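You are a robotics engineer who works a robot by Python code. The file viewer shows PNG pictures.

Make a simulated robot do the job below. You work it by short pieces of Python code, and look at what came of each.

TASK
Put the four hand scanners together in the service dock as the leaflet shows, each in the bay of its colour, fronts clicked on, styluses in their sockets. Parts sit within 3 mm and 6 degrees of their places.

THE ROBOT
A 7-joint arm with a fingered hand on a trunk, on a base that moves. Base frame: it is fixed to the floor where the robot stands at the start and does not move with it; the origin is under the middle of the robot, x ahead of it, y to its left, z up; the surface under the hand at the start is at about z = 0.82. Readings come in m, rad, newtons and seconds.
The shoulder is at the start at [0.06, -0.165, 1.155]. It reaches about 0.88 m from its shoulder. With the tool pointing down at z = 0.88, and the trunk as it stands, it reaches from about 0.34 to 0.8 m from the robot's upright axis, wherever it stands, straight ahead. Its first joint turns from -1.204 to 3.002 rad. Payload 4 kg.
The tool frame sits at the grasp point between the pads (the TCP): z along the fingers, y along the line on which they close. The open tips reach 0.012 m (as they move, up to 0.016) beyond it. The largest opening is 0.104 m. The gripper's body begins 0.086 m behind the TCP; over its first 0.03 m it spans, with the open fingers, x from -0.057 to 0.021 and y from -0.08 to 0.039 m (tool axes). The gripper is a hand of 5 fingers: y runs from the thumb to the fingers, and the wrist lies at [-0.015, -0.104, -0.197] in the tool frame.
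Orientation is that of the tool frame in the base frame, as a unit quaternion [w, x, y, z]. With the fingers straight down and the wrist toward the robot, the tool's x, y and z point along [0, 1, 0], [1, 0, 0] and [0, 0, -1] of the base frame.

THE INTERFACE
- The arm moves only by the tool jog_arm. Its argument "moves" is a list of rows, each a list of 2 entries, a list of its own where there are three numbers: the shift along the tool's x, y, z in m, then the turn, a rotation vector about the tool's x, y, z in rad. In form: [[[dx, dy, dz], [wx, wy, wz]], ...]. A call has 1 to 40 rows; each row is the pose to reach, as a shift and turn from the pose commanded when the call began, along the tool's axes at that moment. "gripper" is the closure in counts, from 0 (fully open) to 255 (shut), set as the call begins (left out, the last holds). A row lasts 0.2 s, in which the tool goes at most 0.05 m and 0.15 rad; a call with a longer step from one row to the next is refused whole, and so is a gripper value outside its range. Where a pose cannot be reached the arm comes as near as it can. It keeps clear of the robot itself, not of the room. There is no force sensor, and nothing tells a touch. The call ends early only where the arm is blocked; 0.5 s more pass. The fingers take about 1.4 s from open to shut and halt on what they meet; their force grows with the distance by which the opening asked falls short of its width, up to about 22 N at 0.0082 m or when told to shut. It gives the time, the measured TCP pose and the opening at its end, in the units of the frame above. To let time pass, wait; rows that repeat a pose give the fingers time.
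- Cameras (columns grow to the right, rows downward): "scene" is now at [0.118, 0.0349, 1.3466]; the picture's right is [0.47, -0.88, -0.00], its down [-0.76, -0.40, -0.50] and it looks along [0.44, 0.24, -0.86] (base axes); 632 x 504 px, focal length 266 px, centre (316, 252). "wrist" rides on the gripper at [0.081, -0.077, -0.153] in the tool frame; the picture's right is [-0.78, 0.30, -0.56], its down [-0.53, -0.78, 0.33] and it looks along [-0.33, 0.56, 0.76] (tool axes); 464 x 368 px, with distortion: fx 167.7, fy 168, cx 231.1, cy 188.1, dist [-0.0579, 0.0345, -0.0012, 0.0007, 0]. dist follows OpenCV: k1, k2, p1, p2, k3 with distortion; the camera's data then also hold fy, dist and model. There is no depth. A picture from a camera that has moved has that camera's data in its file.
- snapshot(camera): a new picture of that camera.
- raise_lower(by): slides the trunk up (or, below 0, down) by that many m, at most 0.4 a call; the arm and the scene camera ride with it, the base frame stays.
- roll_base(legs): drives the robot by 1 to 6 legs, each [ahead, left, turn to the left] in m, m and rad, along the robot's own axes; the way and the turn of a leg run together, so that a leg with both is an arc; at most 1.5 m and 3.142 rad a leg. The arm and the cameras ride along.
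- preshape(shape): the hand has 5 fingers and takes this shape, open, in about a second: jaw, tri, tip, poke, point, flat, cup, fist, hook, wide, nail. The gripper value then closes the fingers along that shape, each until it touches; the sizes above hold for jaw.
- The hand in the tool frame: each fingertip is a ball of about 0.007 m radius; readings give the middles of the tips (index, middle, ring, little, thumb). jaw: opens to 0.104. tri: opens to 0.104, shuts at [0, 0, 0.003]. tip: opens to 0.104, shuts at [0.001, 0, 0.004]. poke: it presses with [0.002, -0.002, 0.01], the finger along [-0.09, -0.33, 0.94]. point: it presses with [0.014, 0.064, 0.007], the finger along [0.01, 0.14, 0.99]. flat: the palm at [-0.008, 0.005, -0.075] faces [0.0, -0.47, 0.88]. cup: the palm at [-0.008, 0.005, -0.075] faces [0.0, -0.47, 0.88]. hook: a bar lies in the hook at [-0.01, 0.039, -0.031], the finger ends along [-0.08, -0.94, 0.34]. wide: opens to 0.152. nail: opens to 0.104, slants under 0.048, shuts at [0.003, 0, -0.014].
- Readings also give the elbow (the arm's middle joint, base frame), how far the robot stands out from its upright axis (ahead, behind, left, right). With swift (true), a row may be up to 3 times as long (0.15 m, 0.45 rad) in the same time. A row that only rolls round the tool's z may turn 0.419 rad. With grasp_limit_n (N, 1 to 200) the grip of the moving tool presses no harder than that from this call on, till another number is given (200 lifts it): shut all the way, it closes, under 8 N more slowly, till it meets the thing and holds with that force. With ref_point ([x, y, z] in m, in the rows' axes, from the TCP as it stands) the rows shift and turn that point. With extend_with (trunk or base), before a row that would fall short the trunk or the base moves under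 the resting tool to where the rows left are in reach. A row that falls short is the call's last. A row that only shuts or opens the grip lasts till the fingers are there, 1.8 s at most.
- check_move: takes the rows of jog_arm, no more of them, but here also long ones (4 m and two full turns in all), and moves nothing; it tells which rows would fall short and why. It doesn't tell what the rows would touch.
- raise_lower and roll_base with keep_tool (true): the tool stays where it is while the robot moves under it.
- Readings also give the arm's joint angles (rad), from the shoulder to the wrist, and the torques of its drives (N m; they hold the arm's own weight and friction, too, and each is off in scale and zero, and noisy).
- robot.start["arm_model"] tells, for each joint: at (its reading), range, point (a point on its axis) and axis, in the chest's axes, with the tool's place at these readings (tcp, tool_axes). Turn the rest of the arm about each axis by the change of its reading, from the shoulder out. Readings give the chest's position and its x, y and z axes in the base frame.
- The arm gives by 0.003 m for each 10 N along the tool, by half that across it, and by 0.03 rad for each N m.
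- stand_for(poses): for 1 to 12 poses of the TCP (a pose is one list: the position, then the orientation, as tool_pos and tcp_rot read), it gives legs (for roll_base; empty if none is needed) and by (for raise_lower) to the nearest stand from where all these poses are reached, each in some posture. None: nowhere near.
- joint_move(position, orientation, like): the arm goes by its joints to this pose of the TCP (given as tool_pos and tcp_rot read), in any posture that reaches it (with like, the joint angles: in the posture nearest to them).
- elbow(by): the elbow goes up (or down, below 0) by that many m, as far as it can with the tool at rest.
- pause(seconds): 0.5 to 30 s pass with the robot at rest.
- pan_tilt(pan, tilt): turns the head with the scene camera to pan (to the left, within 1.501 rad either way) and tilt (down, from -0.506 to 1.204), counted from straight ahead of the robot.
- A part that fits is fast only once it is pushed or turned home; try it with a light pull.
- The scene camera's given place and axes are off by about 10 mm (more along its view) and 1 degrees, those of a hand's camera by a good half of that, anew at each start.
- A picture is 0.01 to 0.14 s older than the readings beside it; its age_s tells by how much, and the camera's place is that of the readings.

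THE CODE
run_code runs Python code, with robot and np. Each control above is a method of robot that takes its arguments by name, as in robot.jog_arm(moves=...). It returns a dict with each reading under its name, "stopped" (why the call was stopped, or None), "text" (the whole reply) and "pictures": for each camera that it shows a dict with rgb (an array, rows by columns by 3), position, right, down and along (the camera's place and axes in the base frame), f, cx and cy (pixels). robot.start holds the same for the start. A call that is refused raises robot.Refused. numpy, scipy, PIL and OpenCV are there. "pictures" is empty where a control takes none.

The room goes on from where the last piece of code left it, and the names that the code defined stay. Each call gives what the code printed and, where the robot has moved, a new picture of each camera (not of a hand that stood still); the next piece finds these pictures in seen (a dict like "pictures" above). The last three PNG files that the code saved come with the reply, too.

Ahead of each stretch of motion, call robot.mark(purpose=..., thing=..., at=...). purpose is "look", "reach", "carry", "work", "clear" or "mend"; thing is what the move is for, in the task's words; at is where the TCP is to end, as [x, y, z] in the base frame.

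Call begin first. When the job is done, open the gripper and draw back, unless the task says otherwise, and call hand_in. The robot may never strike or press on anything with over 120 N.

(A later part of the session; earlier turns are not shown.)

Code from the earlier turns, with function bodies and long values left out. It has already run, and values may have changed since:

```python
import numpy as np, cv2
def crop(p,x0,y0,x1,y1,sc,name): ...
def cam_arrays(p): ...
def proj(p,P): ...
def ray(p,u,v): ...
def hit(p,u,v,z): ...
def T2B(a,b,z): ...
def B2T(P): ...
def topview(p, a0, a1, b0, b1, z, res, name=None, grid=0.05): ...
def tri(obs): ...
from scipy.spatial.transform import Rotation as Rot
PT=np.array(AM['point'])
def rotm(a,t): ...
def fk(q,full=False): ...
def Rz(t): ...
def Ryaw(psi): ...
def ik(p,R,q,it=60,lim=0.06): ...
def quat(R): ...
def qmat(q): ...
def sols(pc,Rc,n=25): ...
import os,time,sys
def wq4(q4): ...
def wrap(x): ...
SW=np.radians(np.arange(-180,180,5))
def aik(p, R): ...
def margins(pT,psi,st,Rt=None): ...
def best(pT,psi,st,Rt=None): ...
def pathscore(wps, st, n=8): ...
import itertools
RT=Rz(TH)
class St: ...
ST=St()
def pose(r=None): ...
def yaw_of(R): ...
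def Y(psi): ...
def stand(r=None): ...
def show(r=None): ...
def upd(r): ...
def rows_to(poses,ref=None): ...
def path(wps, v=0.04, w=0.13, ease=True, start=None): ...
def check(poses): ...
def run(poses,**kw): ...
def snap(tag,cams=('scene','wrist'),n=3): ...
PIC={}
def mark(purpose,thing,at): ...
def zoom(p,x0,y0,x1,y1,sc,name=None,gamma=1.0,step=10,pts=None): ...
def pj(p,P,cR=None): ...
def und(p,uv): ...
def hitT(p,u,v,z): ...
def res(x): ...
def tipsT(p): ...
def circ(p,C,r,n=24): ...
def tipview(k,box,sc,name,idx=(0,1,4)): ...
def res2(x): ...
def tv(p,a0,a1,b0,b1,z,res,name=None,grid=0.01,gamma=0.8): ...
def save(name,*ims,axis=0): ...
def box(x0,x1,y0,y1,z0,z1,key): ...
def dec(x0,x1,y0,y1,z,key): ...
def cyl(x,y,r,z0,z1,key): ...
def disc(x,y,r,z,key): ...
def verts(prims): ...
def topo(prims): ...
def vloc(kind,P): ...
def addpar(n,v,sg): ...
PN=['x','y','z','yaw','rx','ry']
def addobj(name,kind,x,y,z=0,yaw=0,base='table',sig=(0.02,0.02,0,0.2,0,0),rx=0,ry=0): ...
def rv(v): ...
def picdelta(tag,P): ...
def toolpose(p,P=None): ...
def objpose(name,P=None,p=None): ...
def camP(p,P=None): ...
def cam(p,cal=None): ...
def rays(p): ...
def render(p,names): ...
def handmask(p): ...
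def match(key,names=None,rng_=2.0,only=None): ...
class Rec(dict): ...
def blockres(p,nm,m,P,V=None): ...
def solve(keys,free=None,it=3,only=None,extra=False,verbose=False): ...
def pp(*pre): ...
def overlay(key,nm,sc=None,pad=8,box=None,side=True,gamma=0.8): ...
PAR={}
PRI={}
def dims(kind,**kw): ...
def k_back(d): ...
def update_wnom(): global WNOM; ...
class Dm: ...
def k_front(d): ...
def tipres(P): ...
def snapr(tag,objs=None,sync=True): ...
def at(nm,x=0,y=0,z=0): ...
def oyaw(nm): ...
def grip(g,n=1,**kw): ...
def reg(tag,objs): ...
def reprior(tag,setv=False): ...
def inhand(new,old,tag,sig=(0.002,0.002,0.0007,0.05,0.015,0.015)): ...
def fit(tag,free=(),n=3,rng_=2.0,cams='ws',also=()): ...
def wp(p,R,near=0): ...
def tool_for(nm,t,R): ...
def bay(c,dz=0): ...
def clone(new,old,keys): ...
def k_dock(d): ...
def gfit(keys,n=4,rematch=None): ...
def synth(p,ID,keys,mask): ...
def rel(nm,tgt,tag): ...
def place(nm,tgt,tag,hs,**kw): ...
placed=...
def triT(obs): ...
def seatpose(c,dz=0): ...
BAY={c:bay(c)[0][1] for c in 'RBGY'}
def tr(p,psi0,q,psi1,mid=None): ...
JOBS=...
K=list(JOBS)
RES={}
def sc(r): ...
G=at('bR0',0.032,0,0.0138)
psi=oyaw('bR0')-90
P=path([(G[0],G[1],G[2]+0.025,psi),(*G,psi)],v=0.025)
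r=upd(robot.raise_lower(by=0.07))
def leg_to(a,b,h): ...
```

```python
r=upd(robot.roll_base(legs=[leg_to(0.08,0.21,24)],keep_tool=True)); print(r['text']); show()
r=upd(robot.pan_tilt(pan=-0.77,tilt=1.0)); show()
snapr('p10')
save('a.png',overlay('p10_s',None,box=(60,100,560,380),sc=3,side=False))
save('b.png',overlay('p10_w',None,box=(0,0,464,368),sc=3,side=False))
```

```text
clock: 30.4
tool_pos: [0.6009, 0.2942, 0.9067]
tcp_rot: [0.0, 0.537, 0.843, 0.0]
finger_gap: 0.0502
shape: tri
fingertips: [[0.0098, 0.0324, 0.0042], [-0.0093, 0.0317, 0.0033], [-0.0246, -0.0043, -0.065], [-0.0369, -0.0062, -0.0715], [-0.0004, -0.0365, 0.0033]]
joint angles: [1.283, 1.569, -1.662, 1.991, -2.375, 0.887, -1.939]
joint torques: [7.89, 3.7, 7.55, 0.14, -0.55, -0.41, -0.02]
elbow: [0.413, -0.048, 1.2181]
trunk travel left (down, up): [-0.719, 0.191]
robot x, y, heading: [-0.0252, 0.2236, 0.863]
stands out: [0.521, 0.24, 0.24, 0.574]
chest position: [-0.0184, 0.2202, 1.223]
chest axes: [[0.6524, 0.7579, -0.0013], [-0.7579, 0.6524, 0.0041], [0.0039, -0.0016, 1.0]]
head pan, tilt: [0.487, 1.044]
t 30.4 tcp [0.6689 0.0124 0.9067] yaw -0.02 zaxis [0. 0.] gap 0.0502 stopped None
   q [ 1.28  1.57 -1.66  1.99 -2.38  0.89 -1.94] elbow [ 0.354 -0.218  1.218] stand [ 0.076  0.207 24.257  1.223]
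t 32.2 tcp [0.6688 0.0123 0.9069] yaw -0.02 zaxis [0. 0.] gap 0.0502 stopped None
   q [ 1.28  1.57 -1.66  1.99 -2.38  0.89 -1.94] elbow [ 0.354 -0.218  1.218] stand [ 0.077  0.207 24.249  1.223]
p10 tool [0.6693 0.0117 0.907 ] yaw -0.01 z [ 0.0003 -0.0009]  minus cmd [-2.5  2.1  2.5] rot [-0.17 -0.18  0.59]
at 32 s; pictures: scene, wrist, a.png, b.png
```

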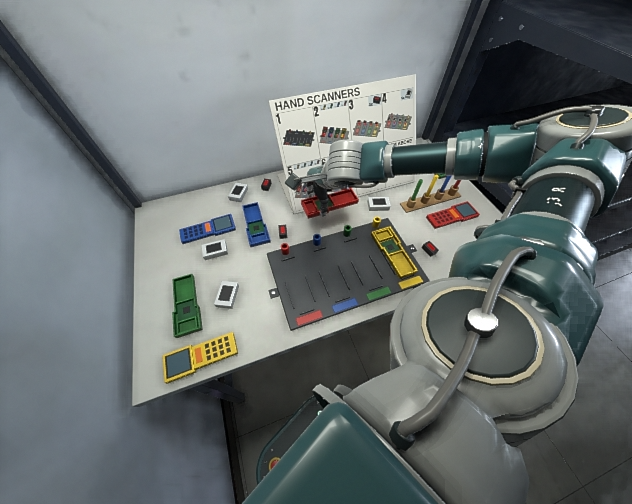

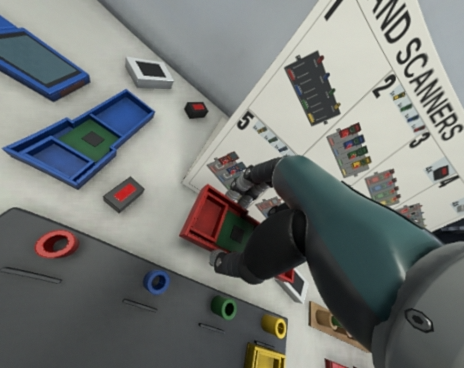

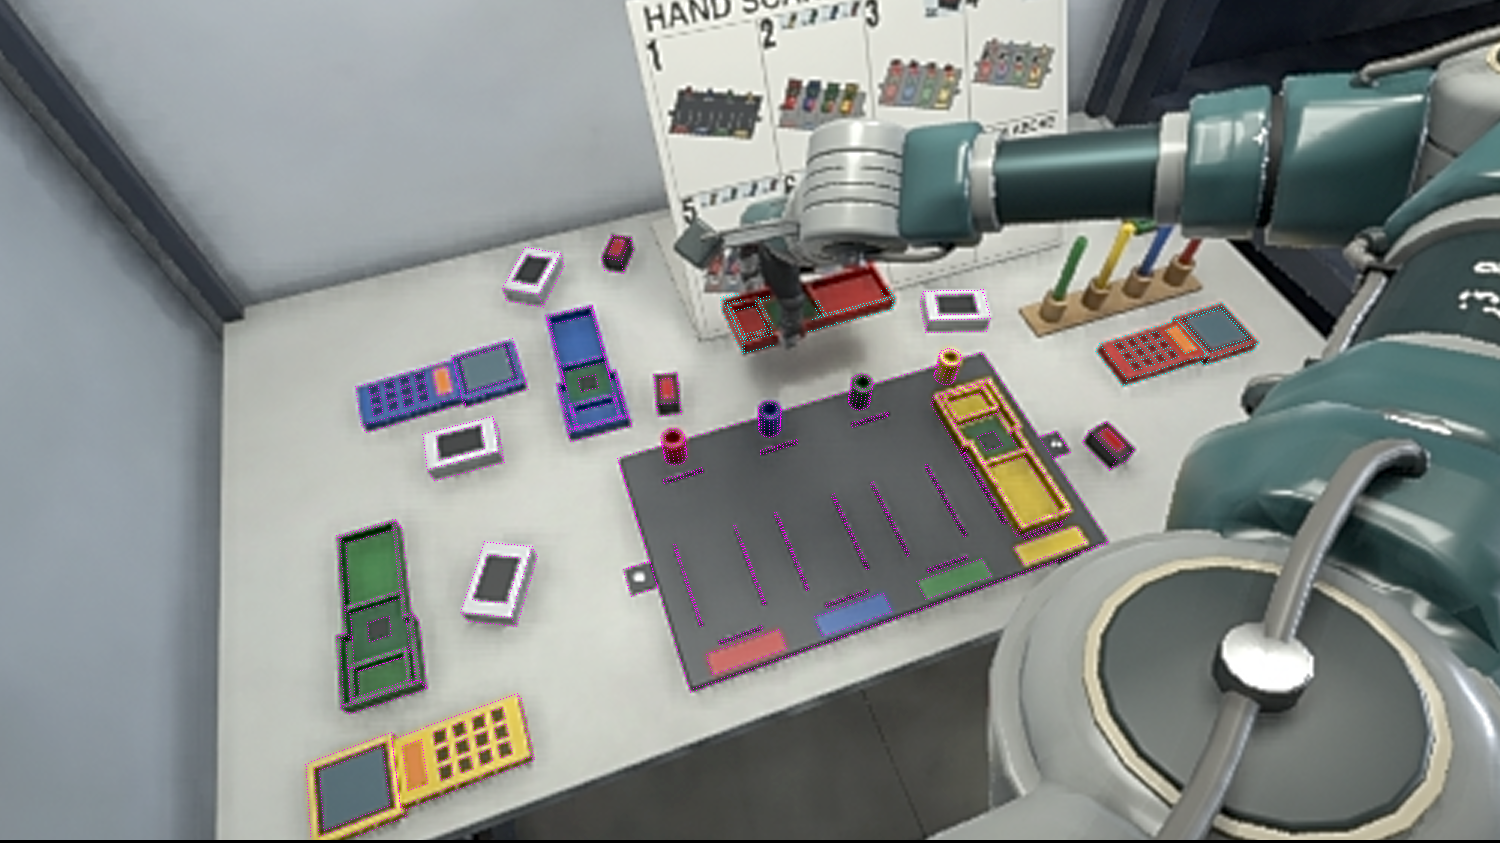

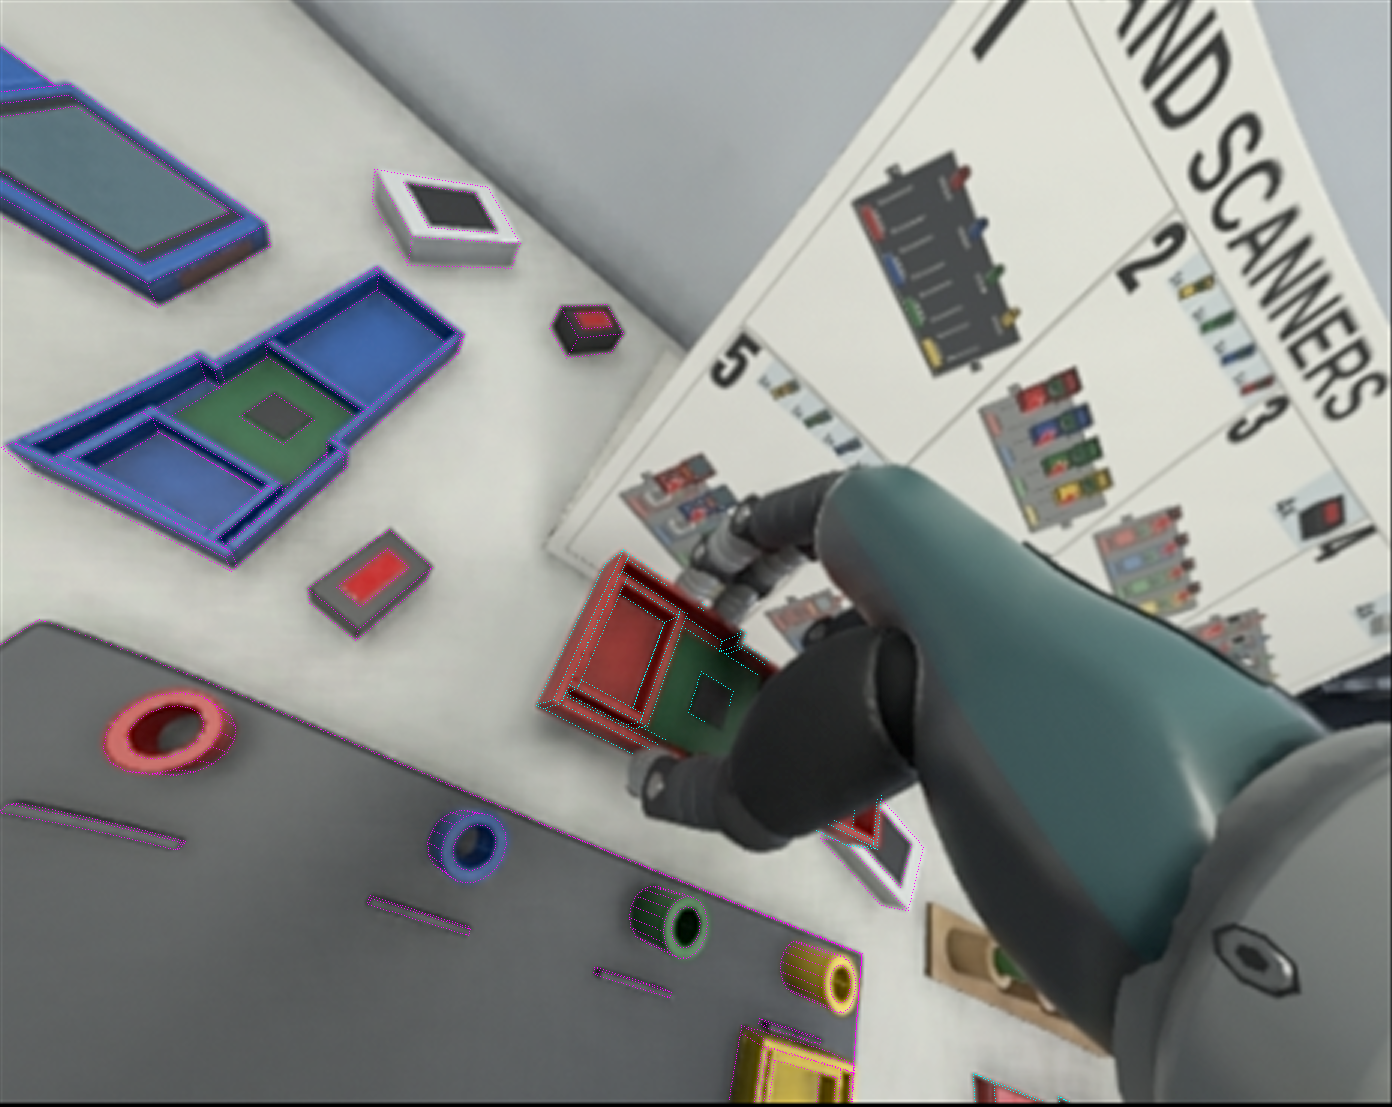

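```python
_hm=handmask
def handmask(p):
    if '_mask' in p: m=p['_mask'].copy()
    else:
        m=_hm(p)
        if p['cam']=='scene':
            H,W=m.shape; c,R=camP(p); U,V=np.meshgrid(np.arange(0,W,2)+.5,np.arange(0,H,2)+.5); d=und(p,np.stack([U,V],-1))@R.T; d/=np.linalg.norm(d,axis=-1,keepdims=True)
            r=p['r']; Sh=RT.T@(np.array(r['chest position'])+np.array(r['chest axes']).T@PT[1]); El=RT.T@np.array(r['elbow']); mm=np.zeros(U.shape,bool)
            for s_ in np.linspace(0,1,9):
                C=Sh+(El-Sh)*s_-c; rad=0.082 if s_==0 else 0.068; t=d@C; mm|=(t>0)&(C@C-t*t<rad*rad)
            m=m|cv2.resize(mm.astype(np.uint8),(W,H),interpolation=cv2.INTER_NEAREST)
        p['_mask']=m.copy()
    for poly in p.get('xmask',[]): cv2.fillPoly(m,[np.array(poly,np.int32)],1)
    return m
for n in PN: PRI['bR1.'+n]=PAR['bR1.'+n]
clone('bR1a','bR1',['p9_w','p9_s'])
fit('p10',['bR1'],n=3)
ST.cmd=toolpose(PIC['p10_w'])
Hv=wp(*tool_for('bR1',*seatpose('R',0.008)),near=-90); print(np.round(Hv,4))
P=path([(0.59,0.08,0.905,-50),(Hv[0],Hv[1],Hv[2]+0.022,*Hv[3:]),Hv],v=0.04,w=0.14)
r=check(P)
if 'every row is in reach' in r['text']:
    run(P); snapr('p11',sync=False); clone('bR1b','bR1',['p10_w','p10_s'])
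    fit('p11',['bR1'],n=4); rel('bR1',seatpose('R'),'p11')
    save('a.png',overlay('p11_w',None,box=(140,150,330,330),sc=5,side=False),overlay('p11_s','bR1',side=False),axis=1)
```

```text
[('w', 'dk', 727, 769, 0.11), ('w', 'bR1', 410, 416, 0.14), ('s', 'dk', 788, 872, 0.11), ('s', 'bR1', 124, 131, 0.1)]
p10_w: d0=-0.85(0.08) d1=0.39(0.07) d2=-0.74(0.05) d3=0.04(0.01) d4=0.04(0.02) d5=0.08(0.01)
p10_s: d0=0.15(0.20) d1=-0.66(0.24) d2=-0.64(0.16) d3=0.04(0.02) d4=-0.02(0.02) d5=0.04(0.01)
bR1: x=-33.87(0.13) y=1.62(0.13) z=-14.66(0.20) yaw=0.39(0.07) rx=-0.09(0.25) ry=-0.96(0.14)
[  0.5308   0.1298   0.8544 -90.8035   0.094   -0.955 ]
every row is in reach
fingertips at the last pose, as now bent (base frame): [[0.446, 0.318, 0.85], [0.43, 0.31, 0.851], [0.401, 0.338, 0.92], [0.39, 0.334, 0.926], [0.41, 0.376, 0.851]]
t 36.0 tcp [0.5313 0.1314 0.8546] yaw -90.65 zaxis [-0.0145 -0.0008] gap 0.0502 stopped None
   q [ 1.39  0.91 -1.89  1.99 -1.86  1.85  0.02] elbow [ 0.501 -0.058  1.176] stand [ 0.078  0.208 24.249  1.222]
p11 tool [0.5315 0.1318 0.8546] yaw -90.80 z [-0.0149  0.0007]  minus cmd [0.7 2.  0.2] rot [-0.07 -0.1   0.  ]
[('w', 'dk', 986, 1080, 0.12), ('w', 'bR1', 357, 387, 0.16), ('s', 'dk', 554, 605, 0.16), ('s', 'bR1', 140, 185, 0.22)]
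p11_w: d0=-0.05(0.07) d1=-1.89(0.04) d2=-0.99(0.06) d3=0.02(0.01) d4=-0.07(0.02) d5=0.09(0.01)
p11_s: d0=0.12(0.26) d1=-0.56(0.31) d2=0.28(0.21) d3=0.01(0.02) d4=0.02(0.03) d5=-0.02(0.02)
bR1: x=-33.55(0.15) y=1.42(0.13) z=-15.26(0.19) yaw=0.41(0.07) rx=0.47(0.29) ry=-1.29(0.17)
  bR1 vs place: d(mm) [1.11 0.28 6.58] rot xyz(deg) [ 0.52 -0.52  0.11]
at 36 s; pictures: scene, wrist, a.png
```

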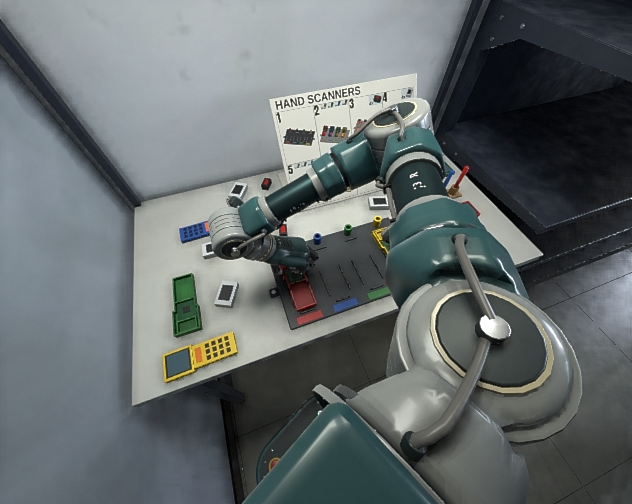

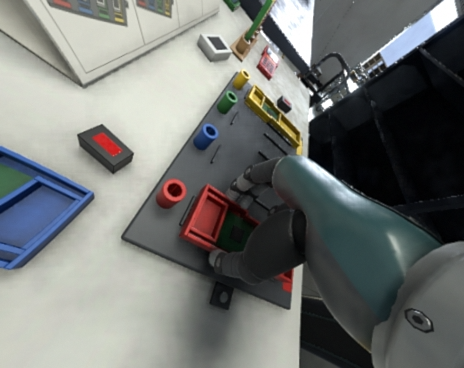

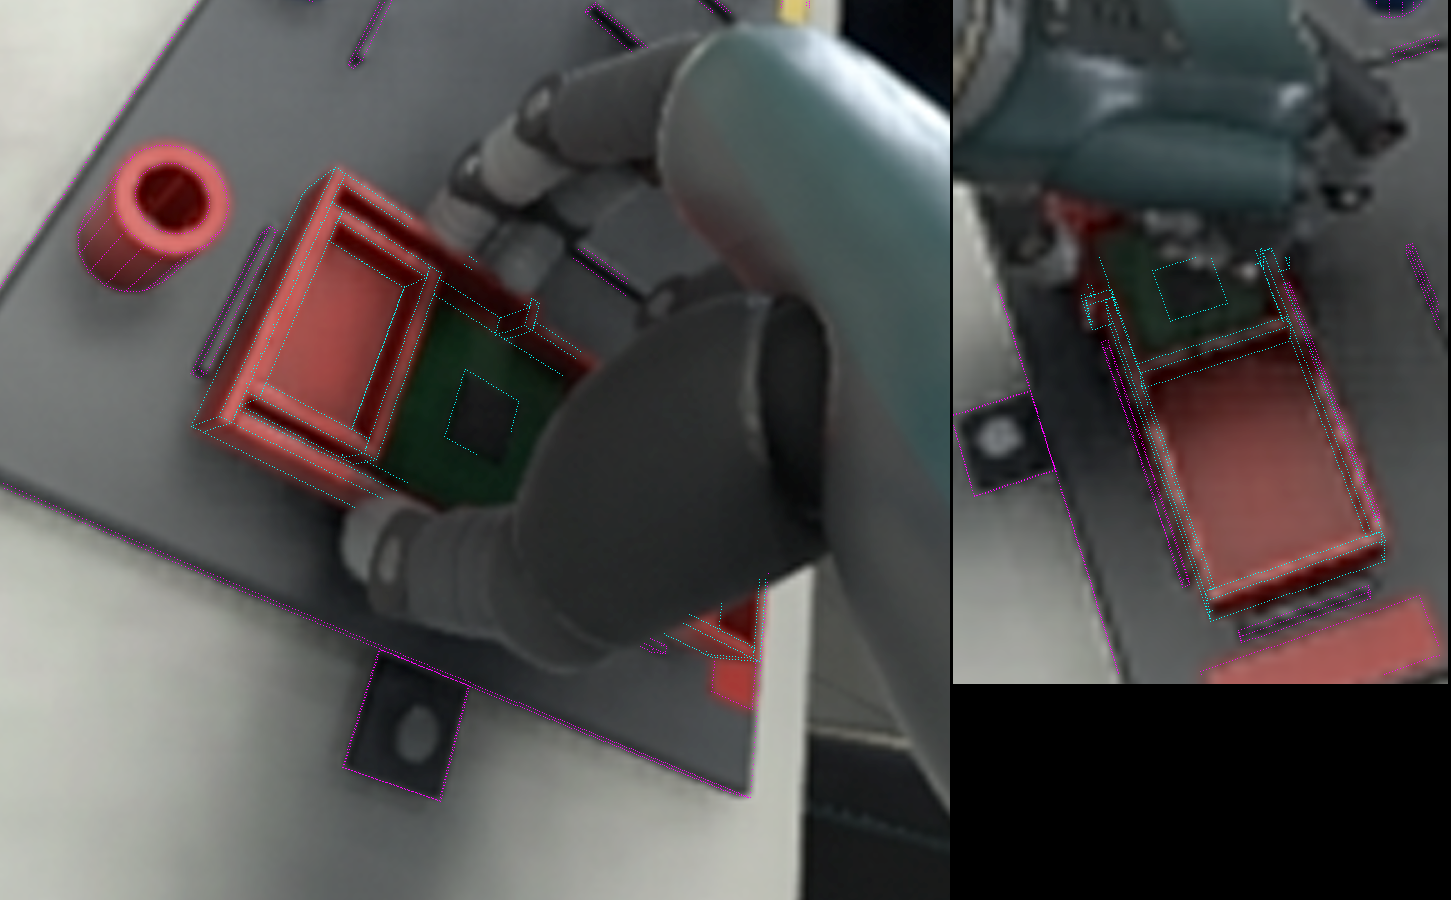

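```python
def place(nm,tgt,tag,hs,tilt=False,turn=True,**kw):
    ST.cmd=toolpose(PIC[tag+'_w']); t,R=tgt; tc,Rc=objpose(nm,PAR,PIC[tag+'_w'])
    if not tilt:
        e=Rot.from_matrix(R@Rc.T).as_rotvec(); R=rv([0,0,e[2] if turn else 0])@Rc
    return run([tool_for(nm,t+[0,0,h],R) for h in hs],**kw)
def reh(nm,tag):
    # keep the older pictures on a frozen copy of the held part
    ks=[k for k in PIC if nm in PIC[k].get('objs',[]) and not k.startswith(tag+'_')]
    if ks: clone(nm+'_'+ks[-1][:-2],nm,ks)
    for k in ks:
        if nm in PIC[k].get('M',{}): PIC[k]['M'][nm+'_'+ks[-1][:-2]]=PIC[k]['M'].pop(nm)
    for n in PN: PRI[nm+'.'+n]=PAR[nm+'.'+n]
place('bR1',seatpose('R'),'p11',[0.005,0.002,-0.0005])
snapr('p12',sync=False); reh('bR1','p12'); fit('p12',['bR1']); rel('bR1',seatpose('R'),'p12')
```

```text
t 37.0 tcp [0.5303 0.1298 0.8465] yaw -91.12 zaxis [-0.0145 -0.0007] gap 0.0502 stopped None
   q [ 1.38  0.9  -1.9   1.98 -1.86  1.84  0.03] elbow [ 0.501 -0.058  1.17 ] stand [ 0.078  0.208 24.253  1.222]
p12 tool [0.5307 0.1301 0.8465] yaw -91.06 z [-0.0165  0.0014]  minus cmd [ 0.3  0.1 -0.1] rot [ 0.02  0.16 -0.23]
[('w', 'dk', 1029, 1112, 0.12), ('w', 'bR1', 362, 384, 0.14), ('s', 'dk', 564, 623, 0.19), ('s', 'bR1', 135, 179, 0.16)]
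p12_w: d0=-0.92(0.07) d1=-0.92(0.04) d2=0.30(0.07) d3=-0.03(0.01) d4=-0.03(0.02) d5=-0.12(0.01)
p12_s: d0=0.18(0.25) d1=-0.50(0.31) d2=0.02(0.21) d3=0.01(0.02) d4=0.01(0.02) d5=-0.02(0.01)
bR1: x=-34.23(0.14) y=1.72(0.13) z=-15.14(0.19) yaw=0.22(0.07) rx=-0.00(0.29) ry=-1.02(0.16)
  bR1 vs place: d(mm) [-0.87  0.01 -0.13] rot xyz(deg) [ 0.02 -0.1  -0.55]
at 37 s; pictures: scene, wrist
```

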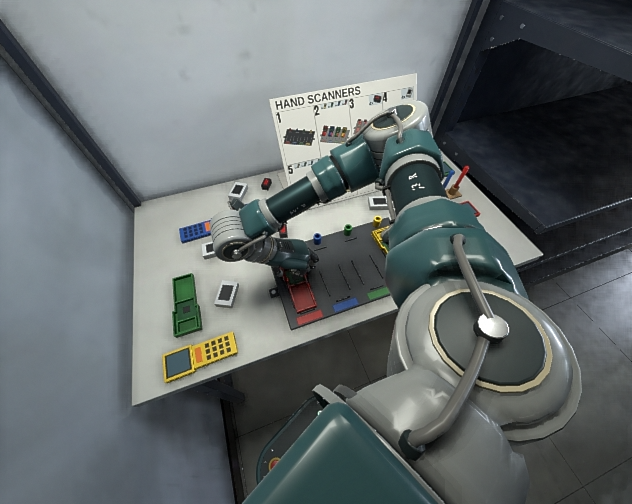

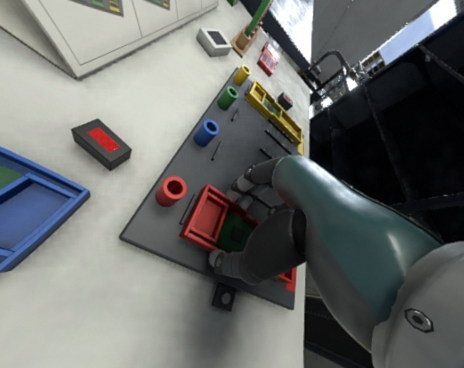

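```python
def coarse(wps,start=None,v=0.15,w=0.5):
    return path(wps,v=v,w=w,ease=False,start=start)
def chk(wps,label=''):
    # long rows through the waypoints
    ps=[]; 
    for x in wps:
        x=list(x)+[0]*(6-len(x)); ps.append((np.array(x[:3],float),Y(x[3])@Rot.from_rotvec(np.radians([x[4],x[5],0])).as_matrix()))
    r=robot.check_move(moves=rows_to(ps)); print(label,r['text'].split('fingertips at')[0].strip()); return 'every row is in reach' in r['text']
up=(0.53,0.13,0.885,-91)
chk([up,(0.694,0.186,0.885,-92),(0.694,0.186,0.837,-92),(0.694,0.186,0.89,-92),(0.62,0.13,0.9,-150),(0.57,0.08,0.9,-210),(0.528,0.042,0.88,-270),(0.528,0.042,0.847,-270)],'B via 180')
chk([up,(0.694,0.186,0.885,-92),(0.694,0.186,0.837,-92),(0.694,0.186,0.89,-92),(0.62,0.13,0.9,-30),(0.57,0.08,0.9,30),(0.528,0.042,0.88,90),(0.528,0.042,0.847,90)],'B via 0')
chk([up,(0.55,0.22,0.9,-30),(0.54,0.32,0.9,30),(0.509,0.397,0.88,89),(0.509,0.397,0.837,89),(0.509,0.397,0.88,89),(0.56,0.25,0.9,30),(0.57,0.1,0.9,-30),(0.528,-0.047,0.88,-90),(0.528,-0.047,0.847,-90)],'G')
chk([up,(0.509,0.397,0.88,-91),(0.509,0.397,0.837,-91)],'G2')
chk([up,(0.58,0.15,0.9,-150),(0.64,0.17,0.9,-210),(0.694,0.186,0.885,-272),(0.694,0.186,0.837,-272)],'B pick 88 via 180')
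st=stand()
for n,j in dict(B180=tr((0.694,0.186),-92,(0.528,BAY['B']),-270),B88=tr((0.694,0.186),88,(0.528,BAY['B']),270),G=JOBS['bG'],G180=tr((0.509,0.397),89,(0.528,BAY['G']),270)).items(): print(n,pathscore(j,st))
```

```text
B via 180 every row is in reach
B via 0 every row is in reach
G every row is in reach
G2 every row is in reach
B pick 88 via 180 would fall short: row 4, 5 (row 4: joint 7 at its end (1 is at the shoulder); short by 0.008 m and 0.611 rad; another posture of the arm reaches the last pose; with extend_with the robot looks for a place from which the rows are in reach)
B180 (np.float64(0.3), np.float64(-9.0))
B88 (np.float64(0.27), np.float64(-0.3))
G (np.float64(0.17), np.float64(0.17))
G180 (np.float64(0.05), np.float64(-9.0))
at 37 s; pictures: scene, wrist
```

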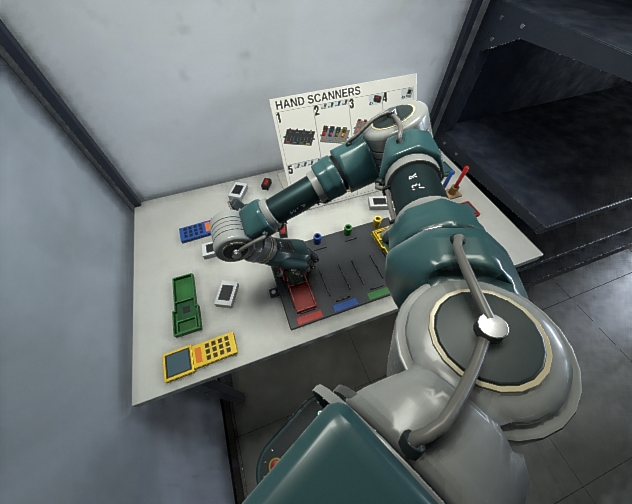

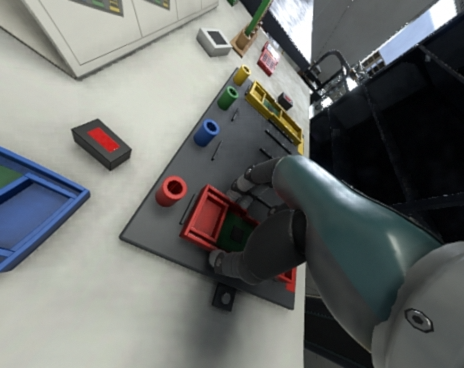

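```python
Bch=[up,(0.694,0.186,0.885,-92),(0.694,0.186,0.837,-92),(0.694,0.186,0.89,-92),(0.62,0.13,0.9,-30),(0.57,0.08,0.9,30),(0.528,0.042,0.88,90),(0.528,0.042,0.847,90)]
Gch=[(0.528,0.042,0.89,90),(0.509,0.397,0.88,89),(0.509,0.397,0.837,89),(0.509,0.397,0.88,89),(0.56,0.25,0.9,30),(0.57,0.1,0.9,-30),(0.528,-0.047,0.88,-90),(0.528,-0.047,0.847,-90)]
chk(Bch+Gch,'B then G')
def release(thing,g,lift=0.03):
    p0=ST.cmd[0]; mark('clear',thing,p0+[0,0,lift]); grip(g)
def goto(P,purpose,thing,at_,**kw):
    r=robot.check_move(moves=rows_to(P[:40]))
    if 'every row is in reach' not in r['text']: print(r['text']); raise RuntimeError('out of reach')
    mark(purpose,thing,at_); return run(P,**kw)
release('red back shell',84)
placed('bR','bR1','dk',-0.0003,1.5*PAR['dock.p'])
G=at('bB0',0.032,0,0.0138); psi=oyaw('bB0')-270; print(G,psi)
p0=ST.cmd[0]
goto(path([(p0[0],p0[1],p0[2]+0.03,-91),(0.61,0.16,0.892,-91.5),(G[0]-0.002,G[1],0.878,psi),(G[0],G[1],0.858,psi)]),'reach','blue back shell',G)
snapr('p13'); fit('p13',['bR','bB0'])
save('a.png',overlay('p13_w',None,box=(0,0,464,368),sc=3,side=False))
```

```text
B then G every row is in reach
t 38.5 tcp [0.5305 0.1298 0.8467] yaw -91.12 zaxis [-0.0145 -0.0007] gap 0.0711 stopped None
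   q [ 1.38  0.9  -1.9   1.98 -1.86  1.83  0.03] elbow [ 0.501 -0.058  1.17 ] stand [ 0.078  0.208 24.249  1.222]
   tips [[0.009, 0.0421, 0.0038], [-0.0098, 0.0415, 0.0041], [-0.0254, -0.0075, -0.0574], [-0.037, -0.0086, -0.0621], [0.0, -0.0432, 0.0037]]
[0.6937 0.1861 0.8367] -92.26136431248031
t 40.6 tcp [0.6935 0.188  0.8581] yaw -92.29 zaxis [-0.0058  0.0014] gap 0.0709 stopped None
   q [ 1.48  0.6  -1.95  1.29 -1.77  1.74 -0.38] elbow [0.531 0.043 1.192] stand [ 0.079  0.209 24.249  1.222]
p13 tool [0.6941 0.1879 0.858 ] yaw -92.49 z [-0.0055  0.0039]  minus cmd [ 0.4  1.8 -0. ] rot [ 0.23  0.31 -0.23]
[('w', 'dk', 206, 268, 0.15), ('w', 'bB0', 556, 639, 0.24), ('s', 'dk', 475, 507, 0.11), ('s', 'bR', 396, 411, 0.06), ('s', 'bB0', 146, 158, 0.14)]
p13_w: d0=-1.87(0.06) d1=-0.50(0.05) d2=0.54(0.05) d3=-0.08(0.01) d4=0.02(0.02) d5=0.20(0.01)
p13_s: d0=-0.04(0.23) d1=-0.63(0.20) d2=-0.41(0.21) d3=0.04(0.01) d4=-0.02(0.02) d5=0.01(0.01)
bR: x=-0.47(0.11) y=134.58(0.10) yaw=-0.72(0.10)
bB0: x=725.83(0.05) y=185.05(0.05) yaw=177.99(0.06)
at 41 s; pictures: scene, wrist, a.png
```

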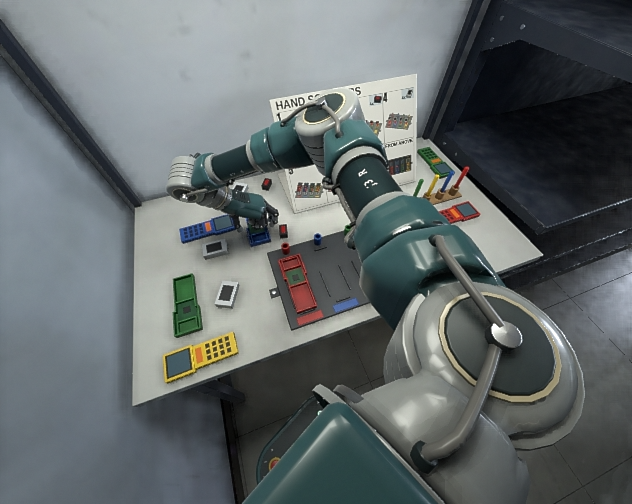

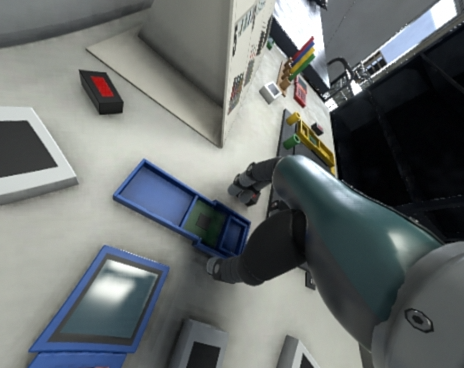

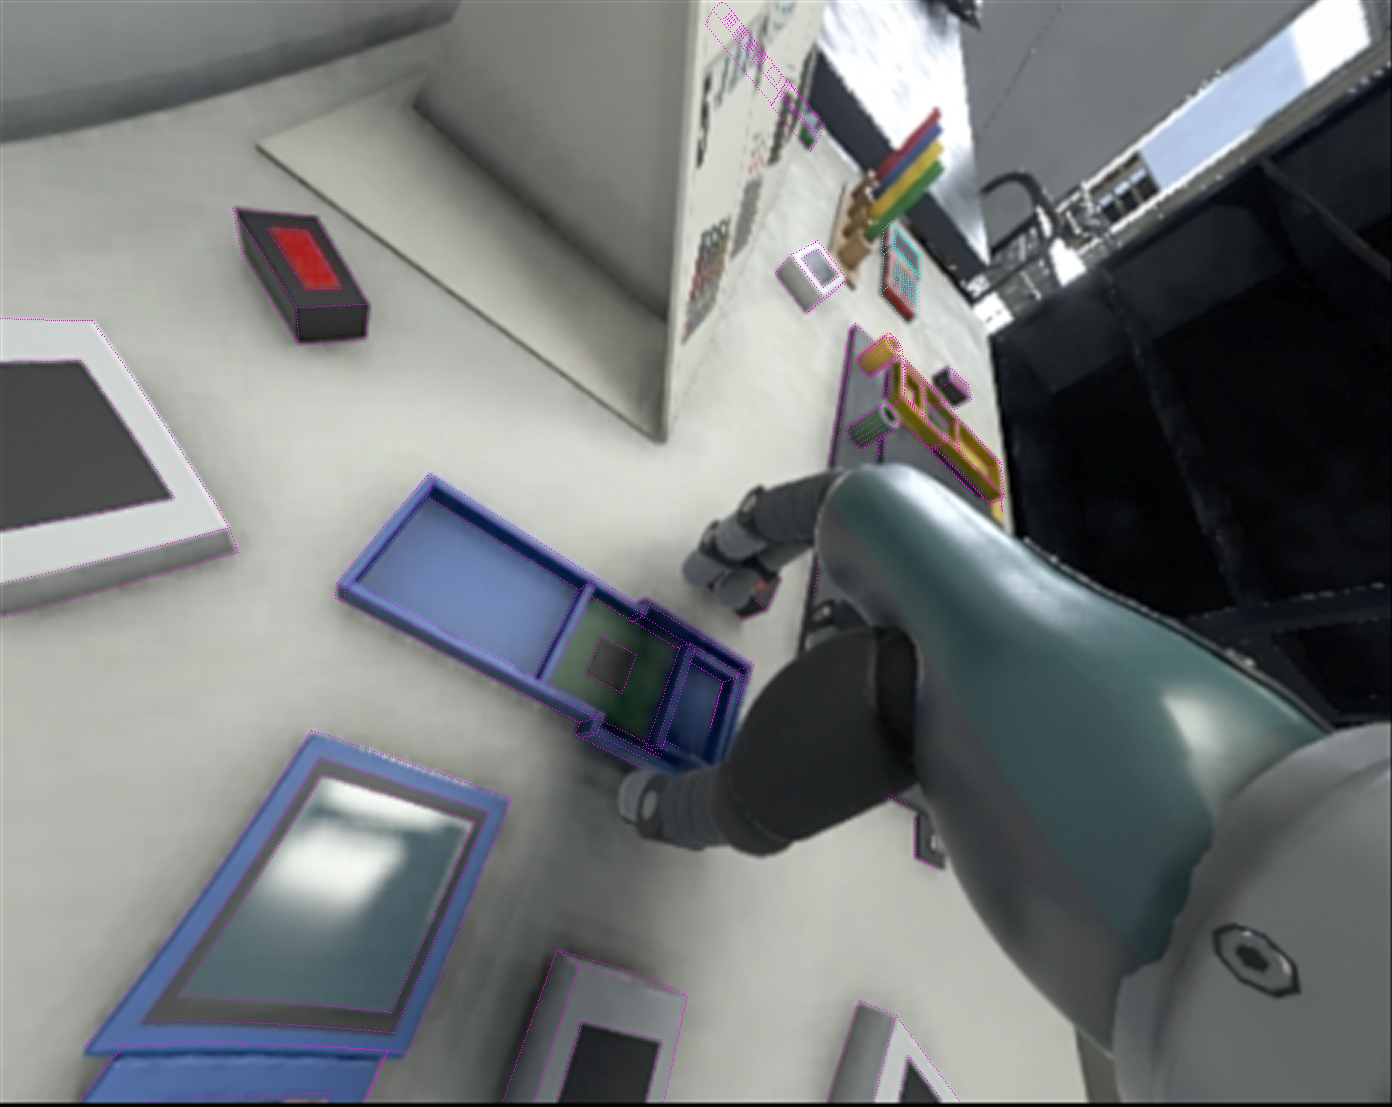

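```python
ST.cmd=toolpose(PIC['p13_w'])
G=at('bB0',0.032,0,0.0138); psi=oyaw('bB0')-270
goto(path([(*G,psi)],v=0.012),'reach','blue back shell',G)
grip(255,grasp_limit_n=15)
snapr('p14',sync=False); fit('p14',['bB0'],n=3)
inhand('bB1','bB0','p14',sig=(0.002,0.002,0.002,0.05,0.04,0.04)); pp('bB1')
PAR['bB1.ry']-=0.02; PAR['bB1.z']-=0.0007
ST.cmd=toolpose(PIC['p14_w'])
PAR['bB1.ry']+=0.04   # the handle points along tool +x here
Hv=wp(*tool_for('bB1',*seatpose('B',0.009)),near=90); print(np.round(Hv,4))
```

```text
t 41.6 tcp [0.6946 0.1863 0.8365] yaw -92.29 zaxis [0.0024 0.0015] gap 0.0709 stopped None
   q [ 1.45  0.59 -1.96  1.26 -1.79  1.7  -0.38] elbow [0.531 0.046 1.181] stand [ 0.079  0.209 24.249  1.222]
t 43.1 tcp [0.6937 0.1861 0.8376] yaw -92.29 zaxis [0.0024 0.0015] gap 0.0516 stopped None
   q [ 1.45  0.59 -1.96  1.26 -1.79  1.7  -0.38] elbow [0.533 0.045 1.18 ] stand [ 0.079  0.209 24.253  1.222]
   tips [[0.0077, 0.0326, 0.0043], [-0.0089, 0.0324, 0.004], [-0.0247, -0.0073, -0.0603], [-0.0341, -0.0078, -0.066], [-0.0001, -0.0346, 0.0034]]
p14 tool [0.6941 0.1861 0.8369] yaw -92.32 z [0.0017 0.0005]  minus cmd [ 0.3 -0.   0.2] rot [ 0.03 -0.1  -0.31]
[('w', 'dk', 252, 319, 0.13), ('w', 'bB0', 465, 559, 0.23), ('s', 'dk', 444, 478, 0.12), ('s', 'bB0', 88, 98, 0.19)]
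p14_w: d0=-0.44(0.05) d1=-1.04(0.04) d2=0.62(0.04) d3=0.02(0.01) d4=-0.04(0.02) d5=0.09(0.01)
p14_s: d0=0.03(0.22) d1=-0.80(0.18) d2=-0.42(0.20) d3=0.04(0.01) d4=-0.02(0.02) d5=0.00(0.01)
bB0: x=725.86(0.05) y=185.03(0.06) yaw=177.81(0.07)
bB1: x=31.69(0.00) y=1.10(0.00) z=-14.04(0.00) yaw=-179.97(0.00) rx=-0.06(0.00) ry=0.14(0.00)
[ 0.5281  0.0432  0.8553 89.556   0.0573  1.2874]
at 43 s; pictures: scene, wrist
```

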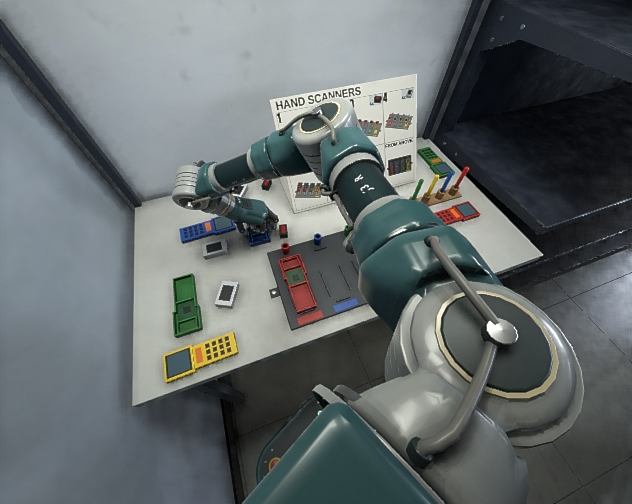

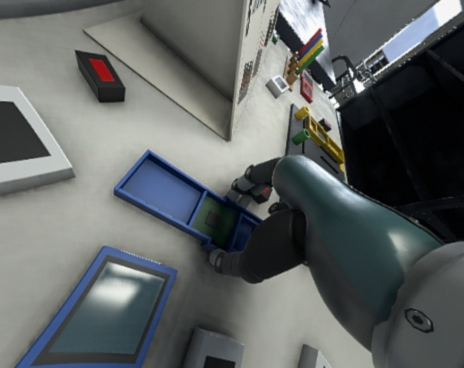

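```python
p0=ST.cmd[0]
P=path([(p0[0],p0[1],p0[2]+0.028,-92.3),(0.665,0.165,0.897,-68),(0.585,0.09,0.9,25),(Hv[0],Hv[1],Hv[2]+0.025,*Hv[3:]),Hv],v=0.04,w=0.145); print(len(P))
goto(P,'carry','blue back shell',np.array(Hv[:3])-[0,0,0.009])
snapr('p15',sync=False); reh('bB1','p15'); fit('p15',['bB1'],n=5); rel('bB1',seatpose('B'),'p15')
save('a.png',overlay('p15_w',None,box=(80,110,330,330),sc=4,side=False),overlay('p15_s','bB1',side=False),axis=1)
```

```text
25
would fall short: row 19 (row 19: joint 7 at its end (1 is at the shoulder); short by 0.005 m and 0.087 rad; another posture of the arm reaches the last pose; with extend_with the robot looks for a place from which the rows are in reach)
fingertips at the last pose, as now bent (base frame): [[0.44, 0.288, 0.851], [0.455, 0.295, 0.851], [0.487, 0.267, 0.915], [0.496, 0.271, 0.921], [0.475, 0.231, 0.853]]
Traceback (most recent call last):
  File "code42", line 4, in <module>
    goto(P,'carry','blue back shell',np.array(Hv[:3])-[0,0,0.009])
    ~~~~^^^^^^^^^^^^^^^^^^^^^^^^^^^^^^^^^^^^^^^^^^^^^^^^^^^^^^^^^^
  File "code40", line 9, in goto
    if 'every row is in reach' not in r['text']: print(r['text']); raise RuntimeError('out of reach')
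                                                                   ^^^^^^^^^^^^^^^^^^^^^^^^^^^^^^^^^^
RuntimeError: out of reach
at 43 s; pictures: scene, wrist
```

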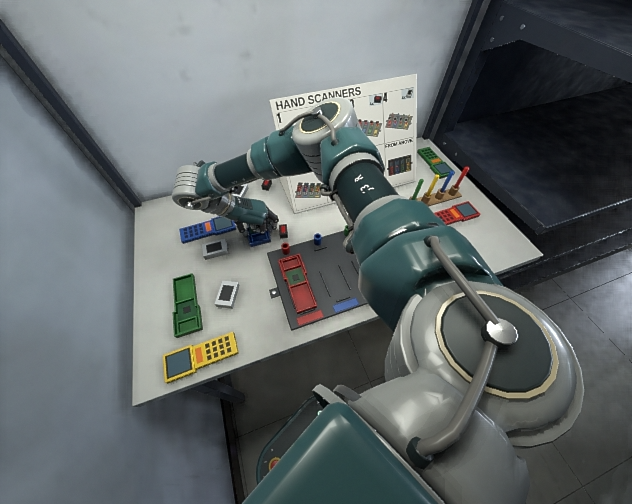

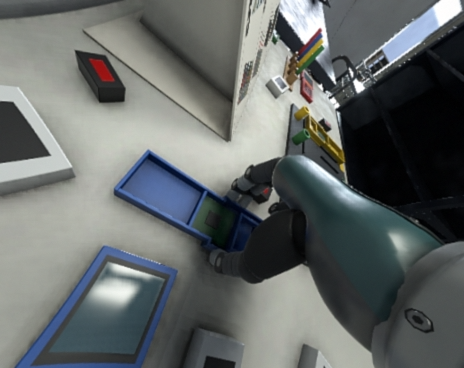

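```python
st=stand()
def table_q(p,psi,step=3):
    m,Q,E=margins(p,psi,st)
    print('pose',p,psi)
    for i in range(0,len(SW),step):
        if m[i].max()>-0.1: print('   sw %4d ez %.2f'%(np.degrees(SW[i]),E[i,2]+st[3]),Q[i,0].round(2),Q[i,1,4:].round(2),m[i].round(2))
for p,psi in [((0.62,0.12,0.9),-20),((0.585,0.09,0.9),25),((0.56,0.07,0.9),53),((0.528,0.043,0.88),90)]: table_q(p,psi,2)
```

```text
pose (0.62, 0.12, 0.9) -20
   sw -119 ez 1.28 [ 2.03  1.06 -2.57  2.16 -2.4   1.22 -1.01] [ 0.74 -1.22  2.14] [-0.01 -0.01]
   sw -110 ez 1.24 [ 1.8   1.17 -2.28  2.16 -2.44  1.33 -1.13] [ 0.71 -1.33  2.01] [0.29 0.29]
   sw -100 ez 1.20 [ 1.42  1.25 -1.84  2.16 -2.49  1.43 -1.25] [ 0.66 -1.43  1.89] [0.35 0.35]
   sw  -90 ez 1.15 [ 0.95  1.24 -1.3   2.16 -2.55  1.52 -1.38] [ 0.59 -1.52  1.76] [0.31 0.35]
   sw  -80 ez 1.11 [ 0.58  1.17 -0.86  2.16 -2.62  1.6  -1.52] [ 0.52 -1.6   1.62] [0.24 0.35]
   sw  -70 ez 1.06 [ 0.35  1.06 -0.57  2.16 -2.71  1.67 -1.66] [ 0.44 -1.67  1.48] [0.16 0.33]
   sw  -59 ez 1.02 [ 0.23  0.93 -0.37  2.16 -2.8   1.73 -1.8 ] [ 0.34 -1.73  1.34] [0.06 0.21]
   sw  -50 ez 0.98 [ 0.16  0.78 -0.23  2.16 -2.9   1.78 -1.96] [ 0.24 -1.78  1.18] [-0.04  0.02]
pose (0.585, 0.09, 0.9) 25
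   sw -100 ez 1.20 [-0.9   1.5   0.47  2.23 -2.41  0.8  -2.21] [ 0.73 -0.8   0.93] [0.25 0.25]
   sw  -90 ez 1.15 [-0.55  1.35  0.21  2.23 -2.37  0.91 -2.37] [ 0.77 -0.91  0.77] [0.28 0.28]
   sw  -80 ez 1.11 [-0.44  1.2   0.2   2.23 -2.36  1.02 -2.51] [ 0.78 -1.02  0.63] [0.28 0.28]
   sw  -70 ez 1.06 [-0.37  1.05  0.22  2.23 -2.37  1.14 -2.64] [ 0.77 -1.14  0.5 ] [0.28 0.28]
   sw  -59 ez 1.02 [-0.31  0.9   0.25  2.23 -2.39  1.25 -2.76] [ 0.75 -1.25  0.38] [0.2 0.2]
   sw  -50 ez 0.98 [-0.25  0.76  0.29  2.23 -2.43  1.36 -2.89] [ 0.71 -1.36  0.26] [0.01 0.01]
   sw  119 ez 1.28 [ 1.8  -0.29  2.25  2.23  2.4   1.29  0.91] [-0.74 -1.29 -2.23] [-0.04 -0.04]
   sw  130 ez 1.32 [ 1.92 -0.19  2.36  2.23  2.38  1.18  0.79] [-0.76 -1.18 -2.35] [0.07 0.07]
   sw  140 ez 1.36 [ 2.02 -0.07  2.46  2.23  2.36  1.07  0.66] [-0.78 -1.07 -2.48] [0.11 0.11]
   sw  150 ez 1.38 [2.11 0.05 2.54 2.23 2.37 0.95 0.53] [-0.77 -0.95 -2.61] [0.02 0.02]
   sw  160 ez 1.40 [2.19 0.18 2.62 2.23 2.39 0.84 0.38] [-0.75 -0.84 -2.76] [-0.05 -0.05]
pose (0.56, 0.07, 0.9) 53
   sw -180 ez 1.41 [2.39 0.57 2.62 2.15 1.78 0.62 0.13] [-1.36 -0.62 -3.01] [-0.06 -0.06]
   sw -170 ez 1.41 [2.48 0.7  2.66 2.15 1.76 0.47 0.07] [-1.39 -0.47 -3.07] [-0.09 -0.09]
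   sw -130 ez 1.32 [ 2.99  1.23  2.59  2.15 -1.81  0.16 -2.96] [ 1.33 -0.16  0.18] [-0.03 -0.03]
   sw  -90 ez 1.15 [-0.89  1.27  0.6   2.15 -1.81  0.78  3.  ] [ 1.33 -0.78 -0.15] [0.01 0.26]
   sw  -80 ez 1.11 [-0.67  1.14  0.48  2.15 -1.85  0.93  2.94] [ 1.29 -0.93 -0.2 ] [0.06 0.36]
   sw  -70 ez 1.06 [-0.53  1.01  0.45  2.15 -1.9   1.08  2.88] [ 1.24 -1.08 -0.26] [0.12 0.36]
   sw  -59 ez 1.02 [-0.42  0.87  0.45  2.15 -1.95  1.23  2.83] [ 1.19 -1.23 -0.32] [0.18 0.21]
   sw  -50 ez 0.98 [-0.33  0.74  0.47  2.15 -2.01  1.37  2.76] [ 1.13 -1.37 -0.38] [0.02 0.02]
   sw   70 ez 1.06 [ 1.06 -0.34  1.55  2.15  2.61  2.09  1.05] [-0.53 -2.09 -2.09] [-0.08 -0.08]
   sw   80 ez 1.11 [ 1.22 -0.33  1.69  2.15  2.47  2.    0.9 ] [-0.68 -2.   -2.24] [-0.08 -0.08]
   sw   90 ez 1.15 [ 1.38 -0.3   1.83  2.15  2.34  1.89  0.78] [-0.8  -1.89 -2.36] [-0.05 -0.05]
   sw  100 ez 1.20 [ 1.52 -0.25  1.96  2.15  2.24  1.77  0.67] [-0.9  -1.77 -2.47] [-0. -0.]
   sw  110 ez 1.24 [ 1.66 -0.19  2.08  2.15  2.15  1.64  0.58] [-0.99 -1.64 -2.56] [0.06 0.06]
   sw  119 ez 1.28 [ 1.79 -0.11  2.19  2.15  2.08  1.51  0.5 ] [-1.07 -1.51 -2.64] [0.14 0.14]
   sw  130 ez 1.32 [ 1.91 -0.01  2.29  2.15  2.01  1.37  0.42] [-1.13 -1.37 -2.72] [0.24 0.24]
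   sw  140 ez 1.35 [2.01 0.09 2.37 2.15 1.95 1.23 0.36] [-1.19 -1.23 -2.78] [0.19 0.19]
   sw  150 ez 1.38 [2.11 0.2  2.45 2.15 1.9  1.08 0.3 ] [-1.24 -1.08 -2.84] [0.12 0.12]
   sw  160 ez 1.40 [2.21 0.32 2.52 2.15 1.85 0.93 0.24] [-1.29 -0.93 -2.9 ] [0.05 0.05]
   sw  170 ez 1.41 [2.3  0.44 2.57 2.15 1.81 0.78 0.19] [-1.33 -0.78 -2.95] [-0.01 -0.01]
pose (0.528, 0.043, 0.88) 90
   sw -180 ez 1.39 [2.33 0.66 2.62 1.97 0.98 0.73 0.25] [-2.16 -0.73 -2.9 ] [-0.05 -0.05]
   sw -170 ez 1.39 [2.42 0.79 2.66 1.97 0.77 0.61 0.4 ] [-2.37 -0.61 -2.74] [-0.09 -0.09]
   sw -130 ez 1.30 [ 2.97  1.29  2.59  1.97 -0.57  0.54  1.52] [ 2.57 -0.54 -1.62] [-0.02 -0.02]
   sw -100 ez 1.19 [-1.13  1.38  0.74  1.97 -1.18  0.89  1.95] [ 1.96 -0.89 -1.19] [0.02 0.02]
   sw  -90 ez 1.14 [-0.8   1.26  0.52  1.97 -1.31  1.03  2.01] [ 1.84 -1.03 -1.13] [0.35 0.35]
   sw  -80 ez 1.10 [-0.62  1.13  0.45  1.97 -1.41  1.18  2.05] [ 1.73 -1.18 -1.1 ] [0.53 0.53]
   sw  -70 ez 1.06 [-0.49  1.01  0.44  1.97 -1.51  1.33  2.06] [ 1.63 -1.33 -1.08] [0.4 0.4]
   sw  -59 ez 1.02 [-0.39  0.88  0.46  1.97 -1.6   1.48  2.06] [ 1.54 -1.48 -1.08] [0.21 0.21]
   sw  -50 ez 0.99 [-0.29  0.75  0.49  1.97 -1.69  1.63  2.05] [ 1.45 -1.63 -1.09] [0.03 0.03]
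   sw   90 ez 1.14 [ 1.35 -0.15  1.84  1.97  1.97  2.02  0.13] [-1.17 -2.02 -3.01] [-0.01 -0.01]
   sw  100 ez 1.19 [ 1.49 -0.11  1.96  1.97  1.86  1.88  0.08] [-1.28 -1.88 -3.07] [ 0.13 -0.06]
   sw  110 ez 1.23 [ 1.62 -0.04  2.08  1.97  1.76  1.73  0.04] [-1.38 -1.73 -3.1 ] [ 0.21 -0.1 ]
   sw  119 ez 1.27 [1.74 0.03 2.18 1.97 1.67 1.59 0.02] [-1.47 -1.59 -3.12] [ 0.28 -0.12]
   sw  130 ez 1.30 [1.85 0.12 2.27 1.97 1.58 1.44 0.01] [-1.56 -1.44 -3.13] [ 0.29 -0.13]
   sw  140 ez 1.33 [1.95 0.21 2.36 1.97 1.48 1.29 0.02] [-1.66 -1.29 -3.12] [ 0.21 -0.12]
   sw  150 ez 1.36 [2.05 0.32 2.44 1.97 1.39 1.14 0.04] [-1.76 -1.14 -3.1 ] [ 0.13 -0.1 ]
   sw  160 ez 1.37 [2.15 0.43 2.5  1.97 1.28 1.   0.08] [-1.87 -1.   -3.06] [ 0.06 -0.06]
   sw  170 ez 1.39 [2.24 0.54 2.56 1.97 1.15 0.86 0.14] [-2.   -0.86 -3.  ] [0. 0.]
at 43 s; pictures: none, as the robot has not moved
```

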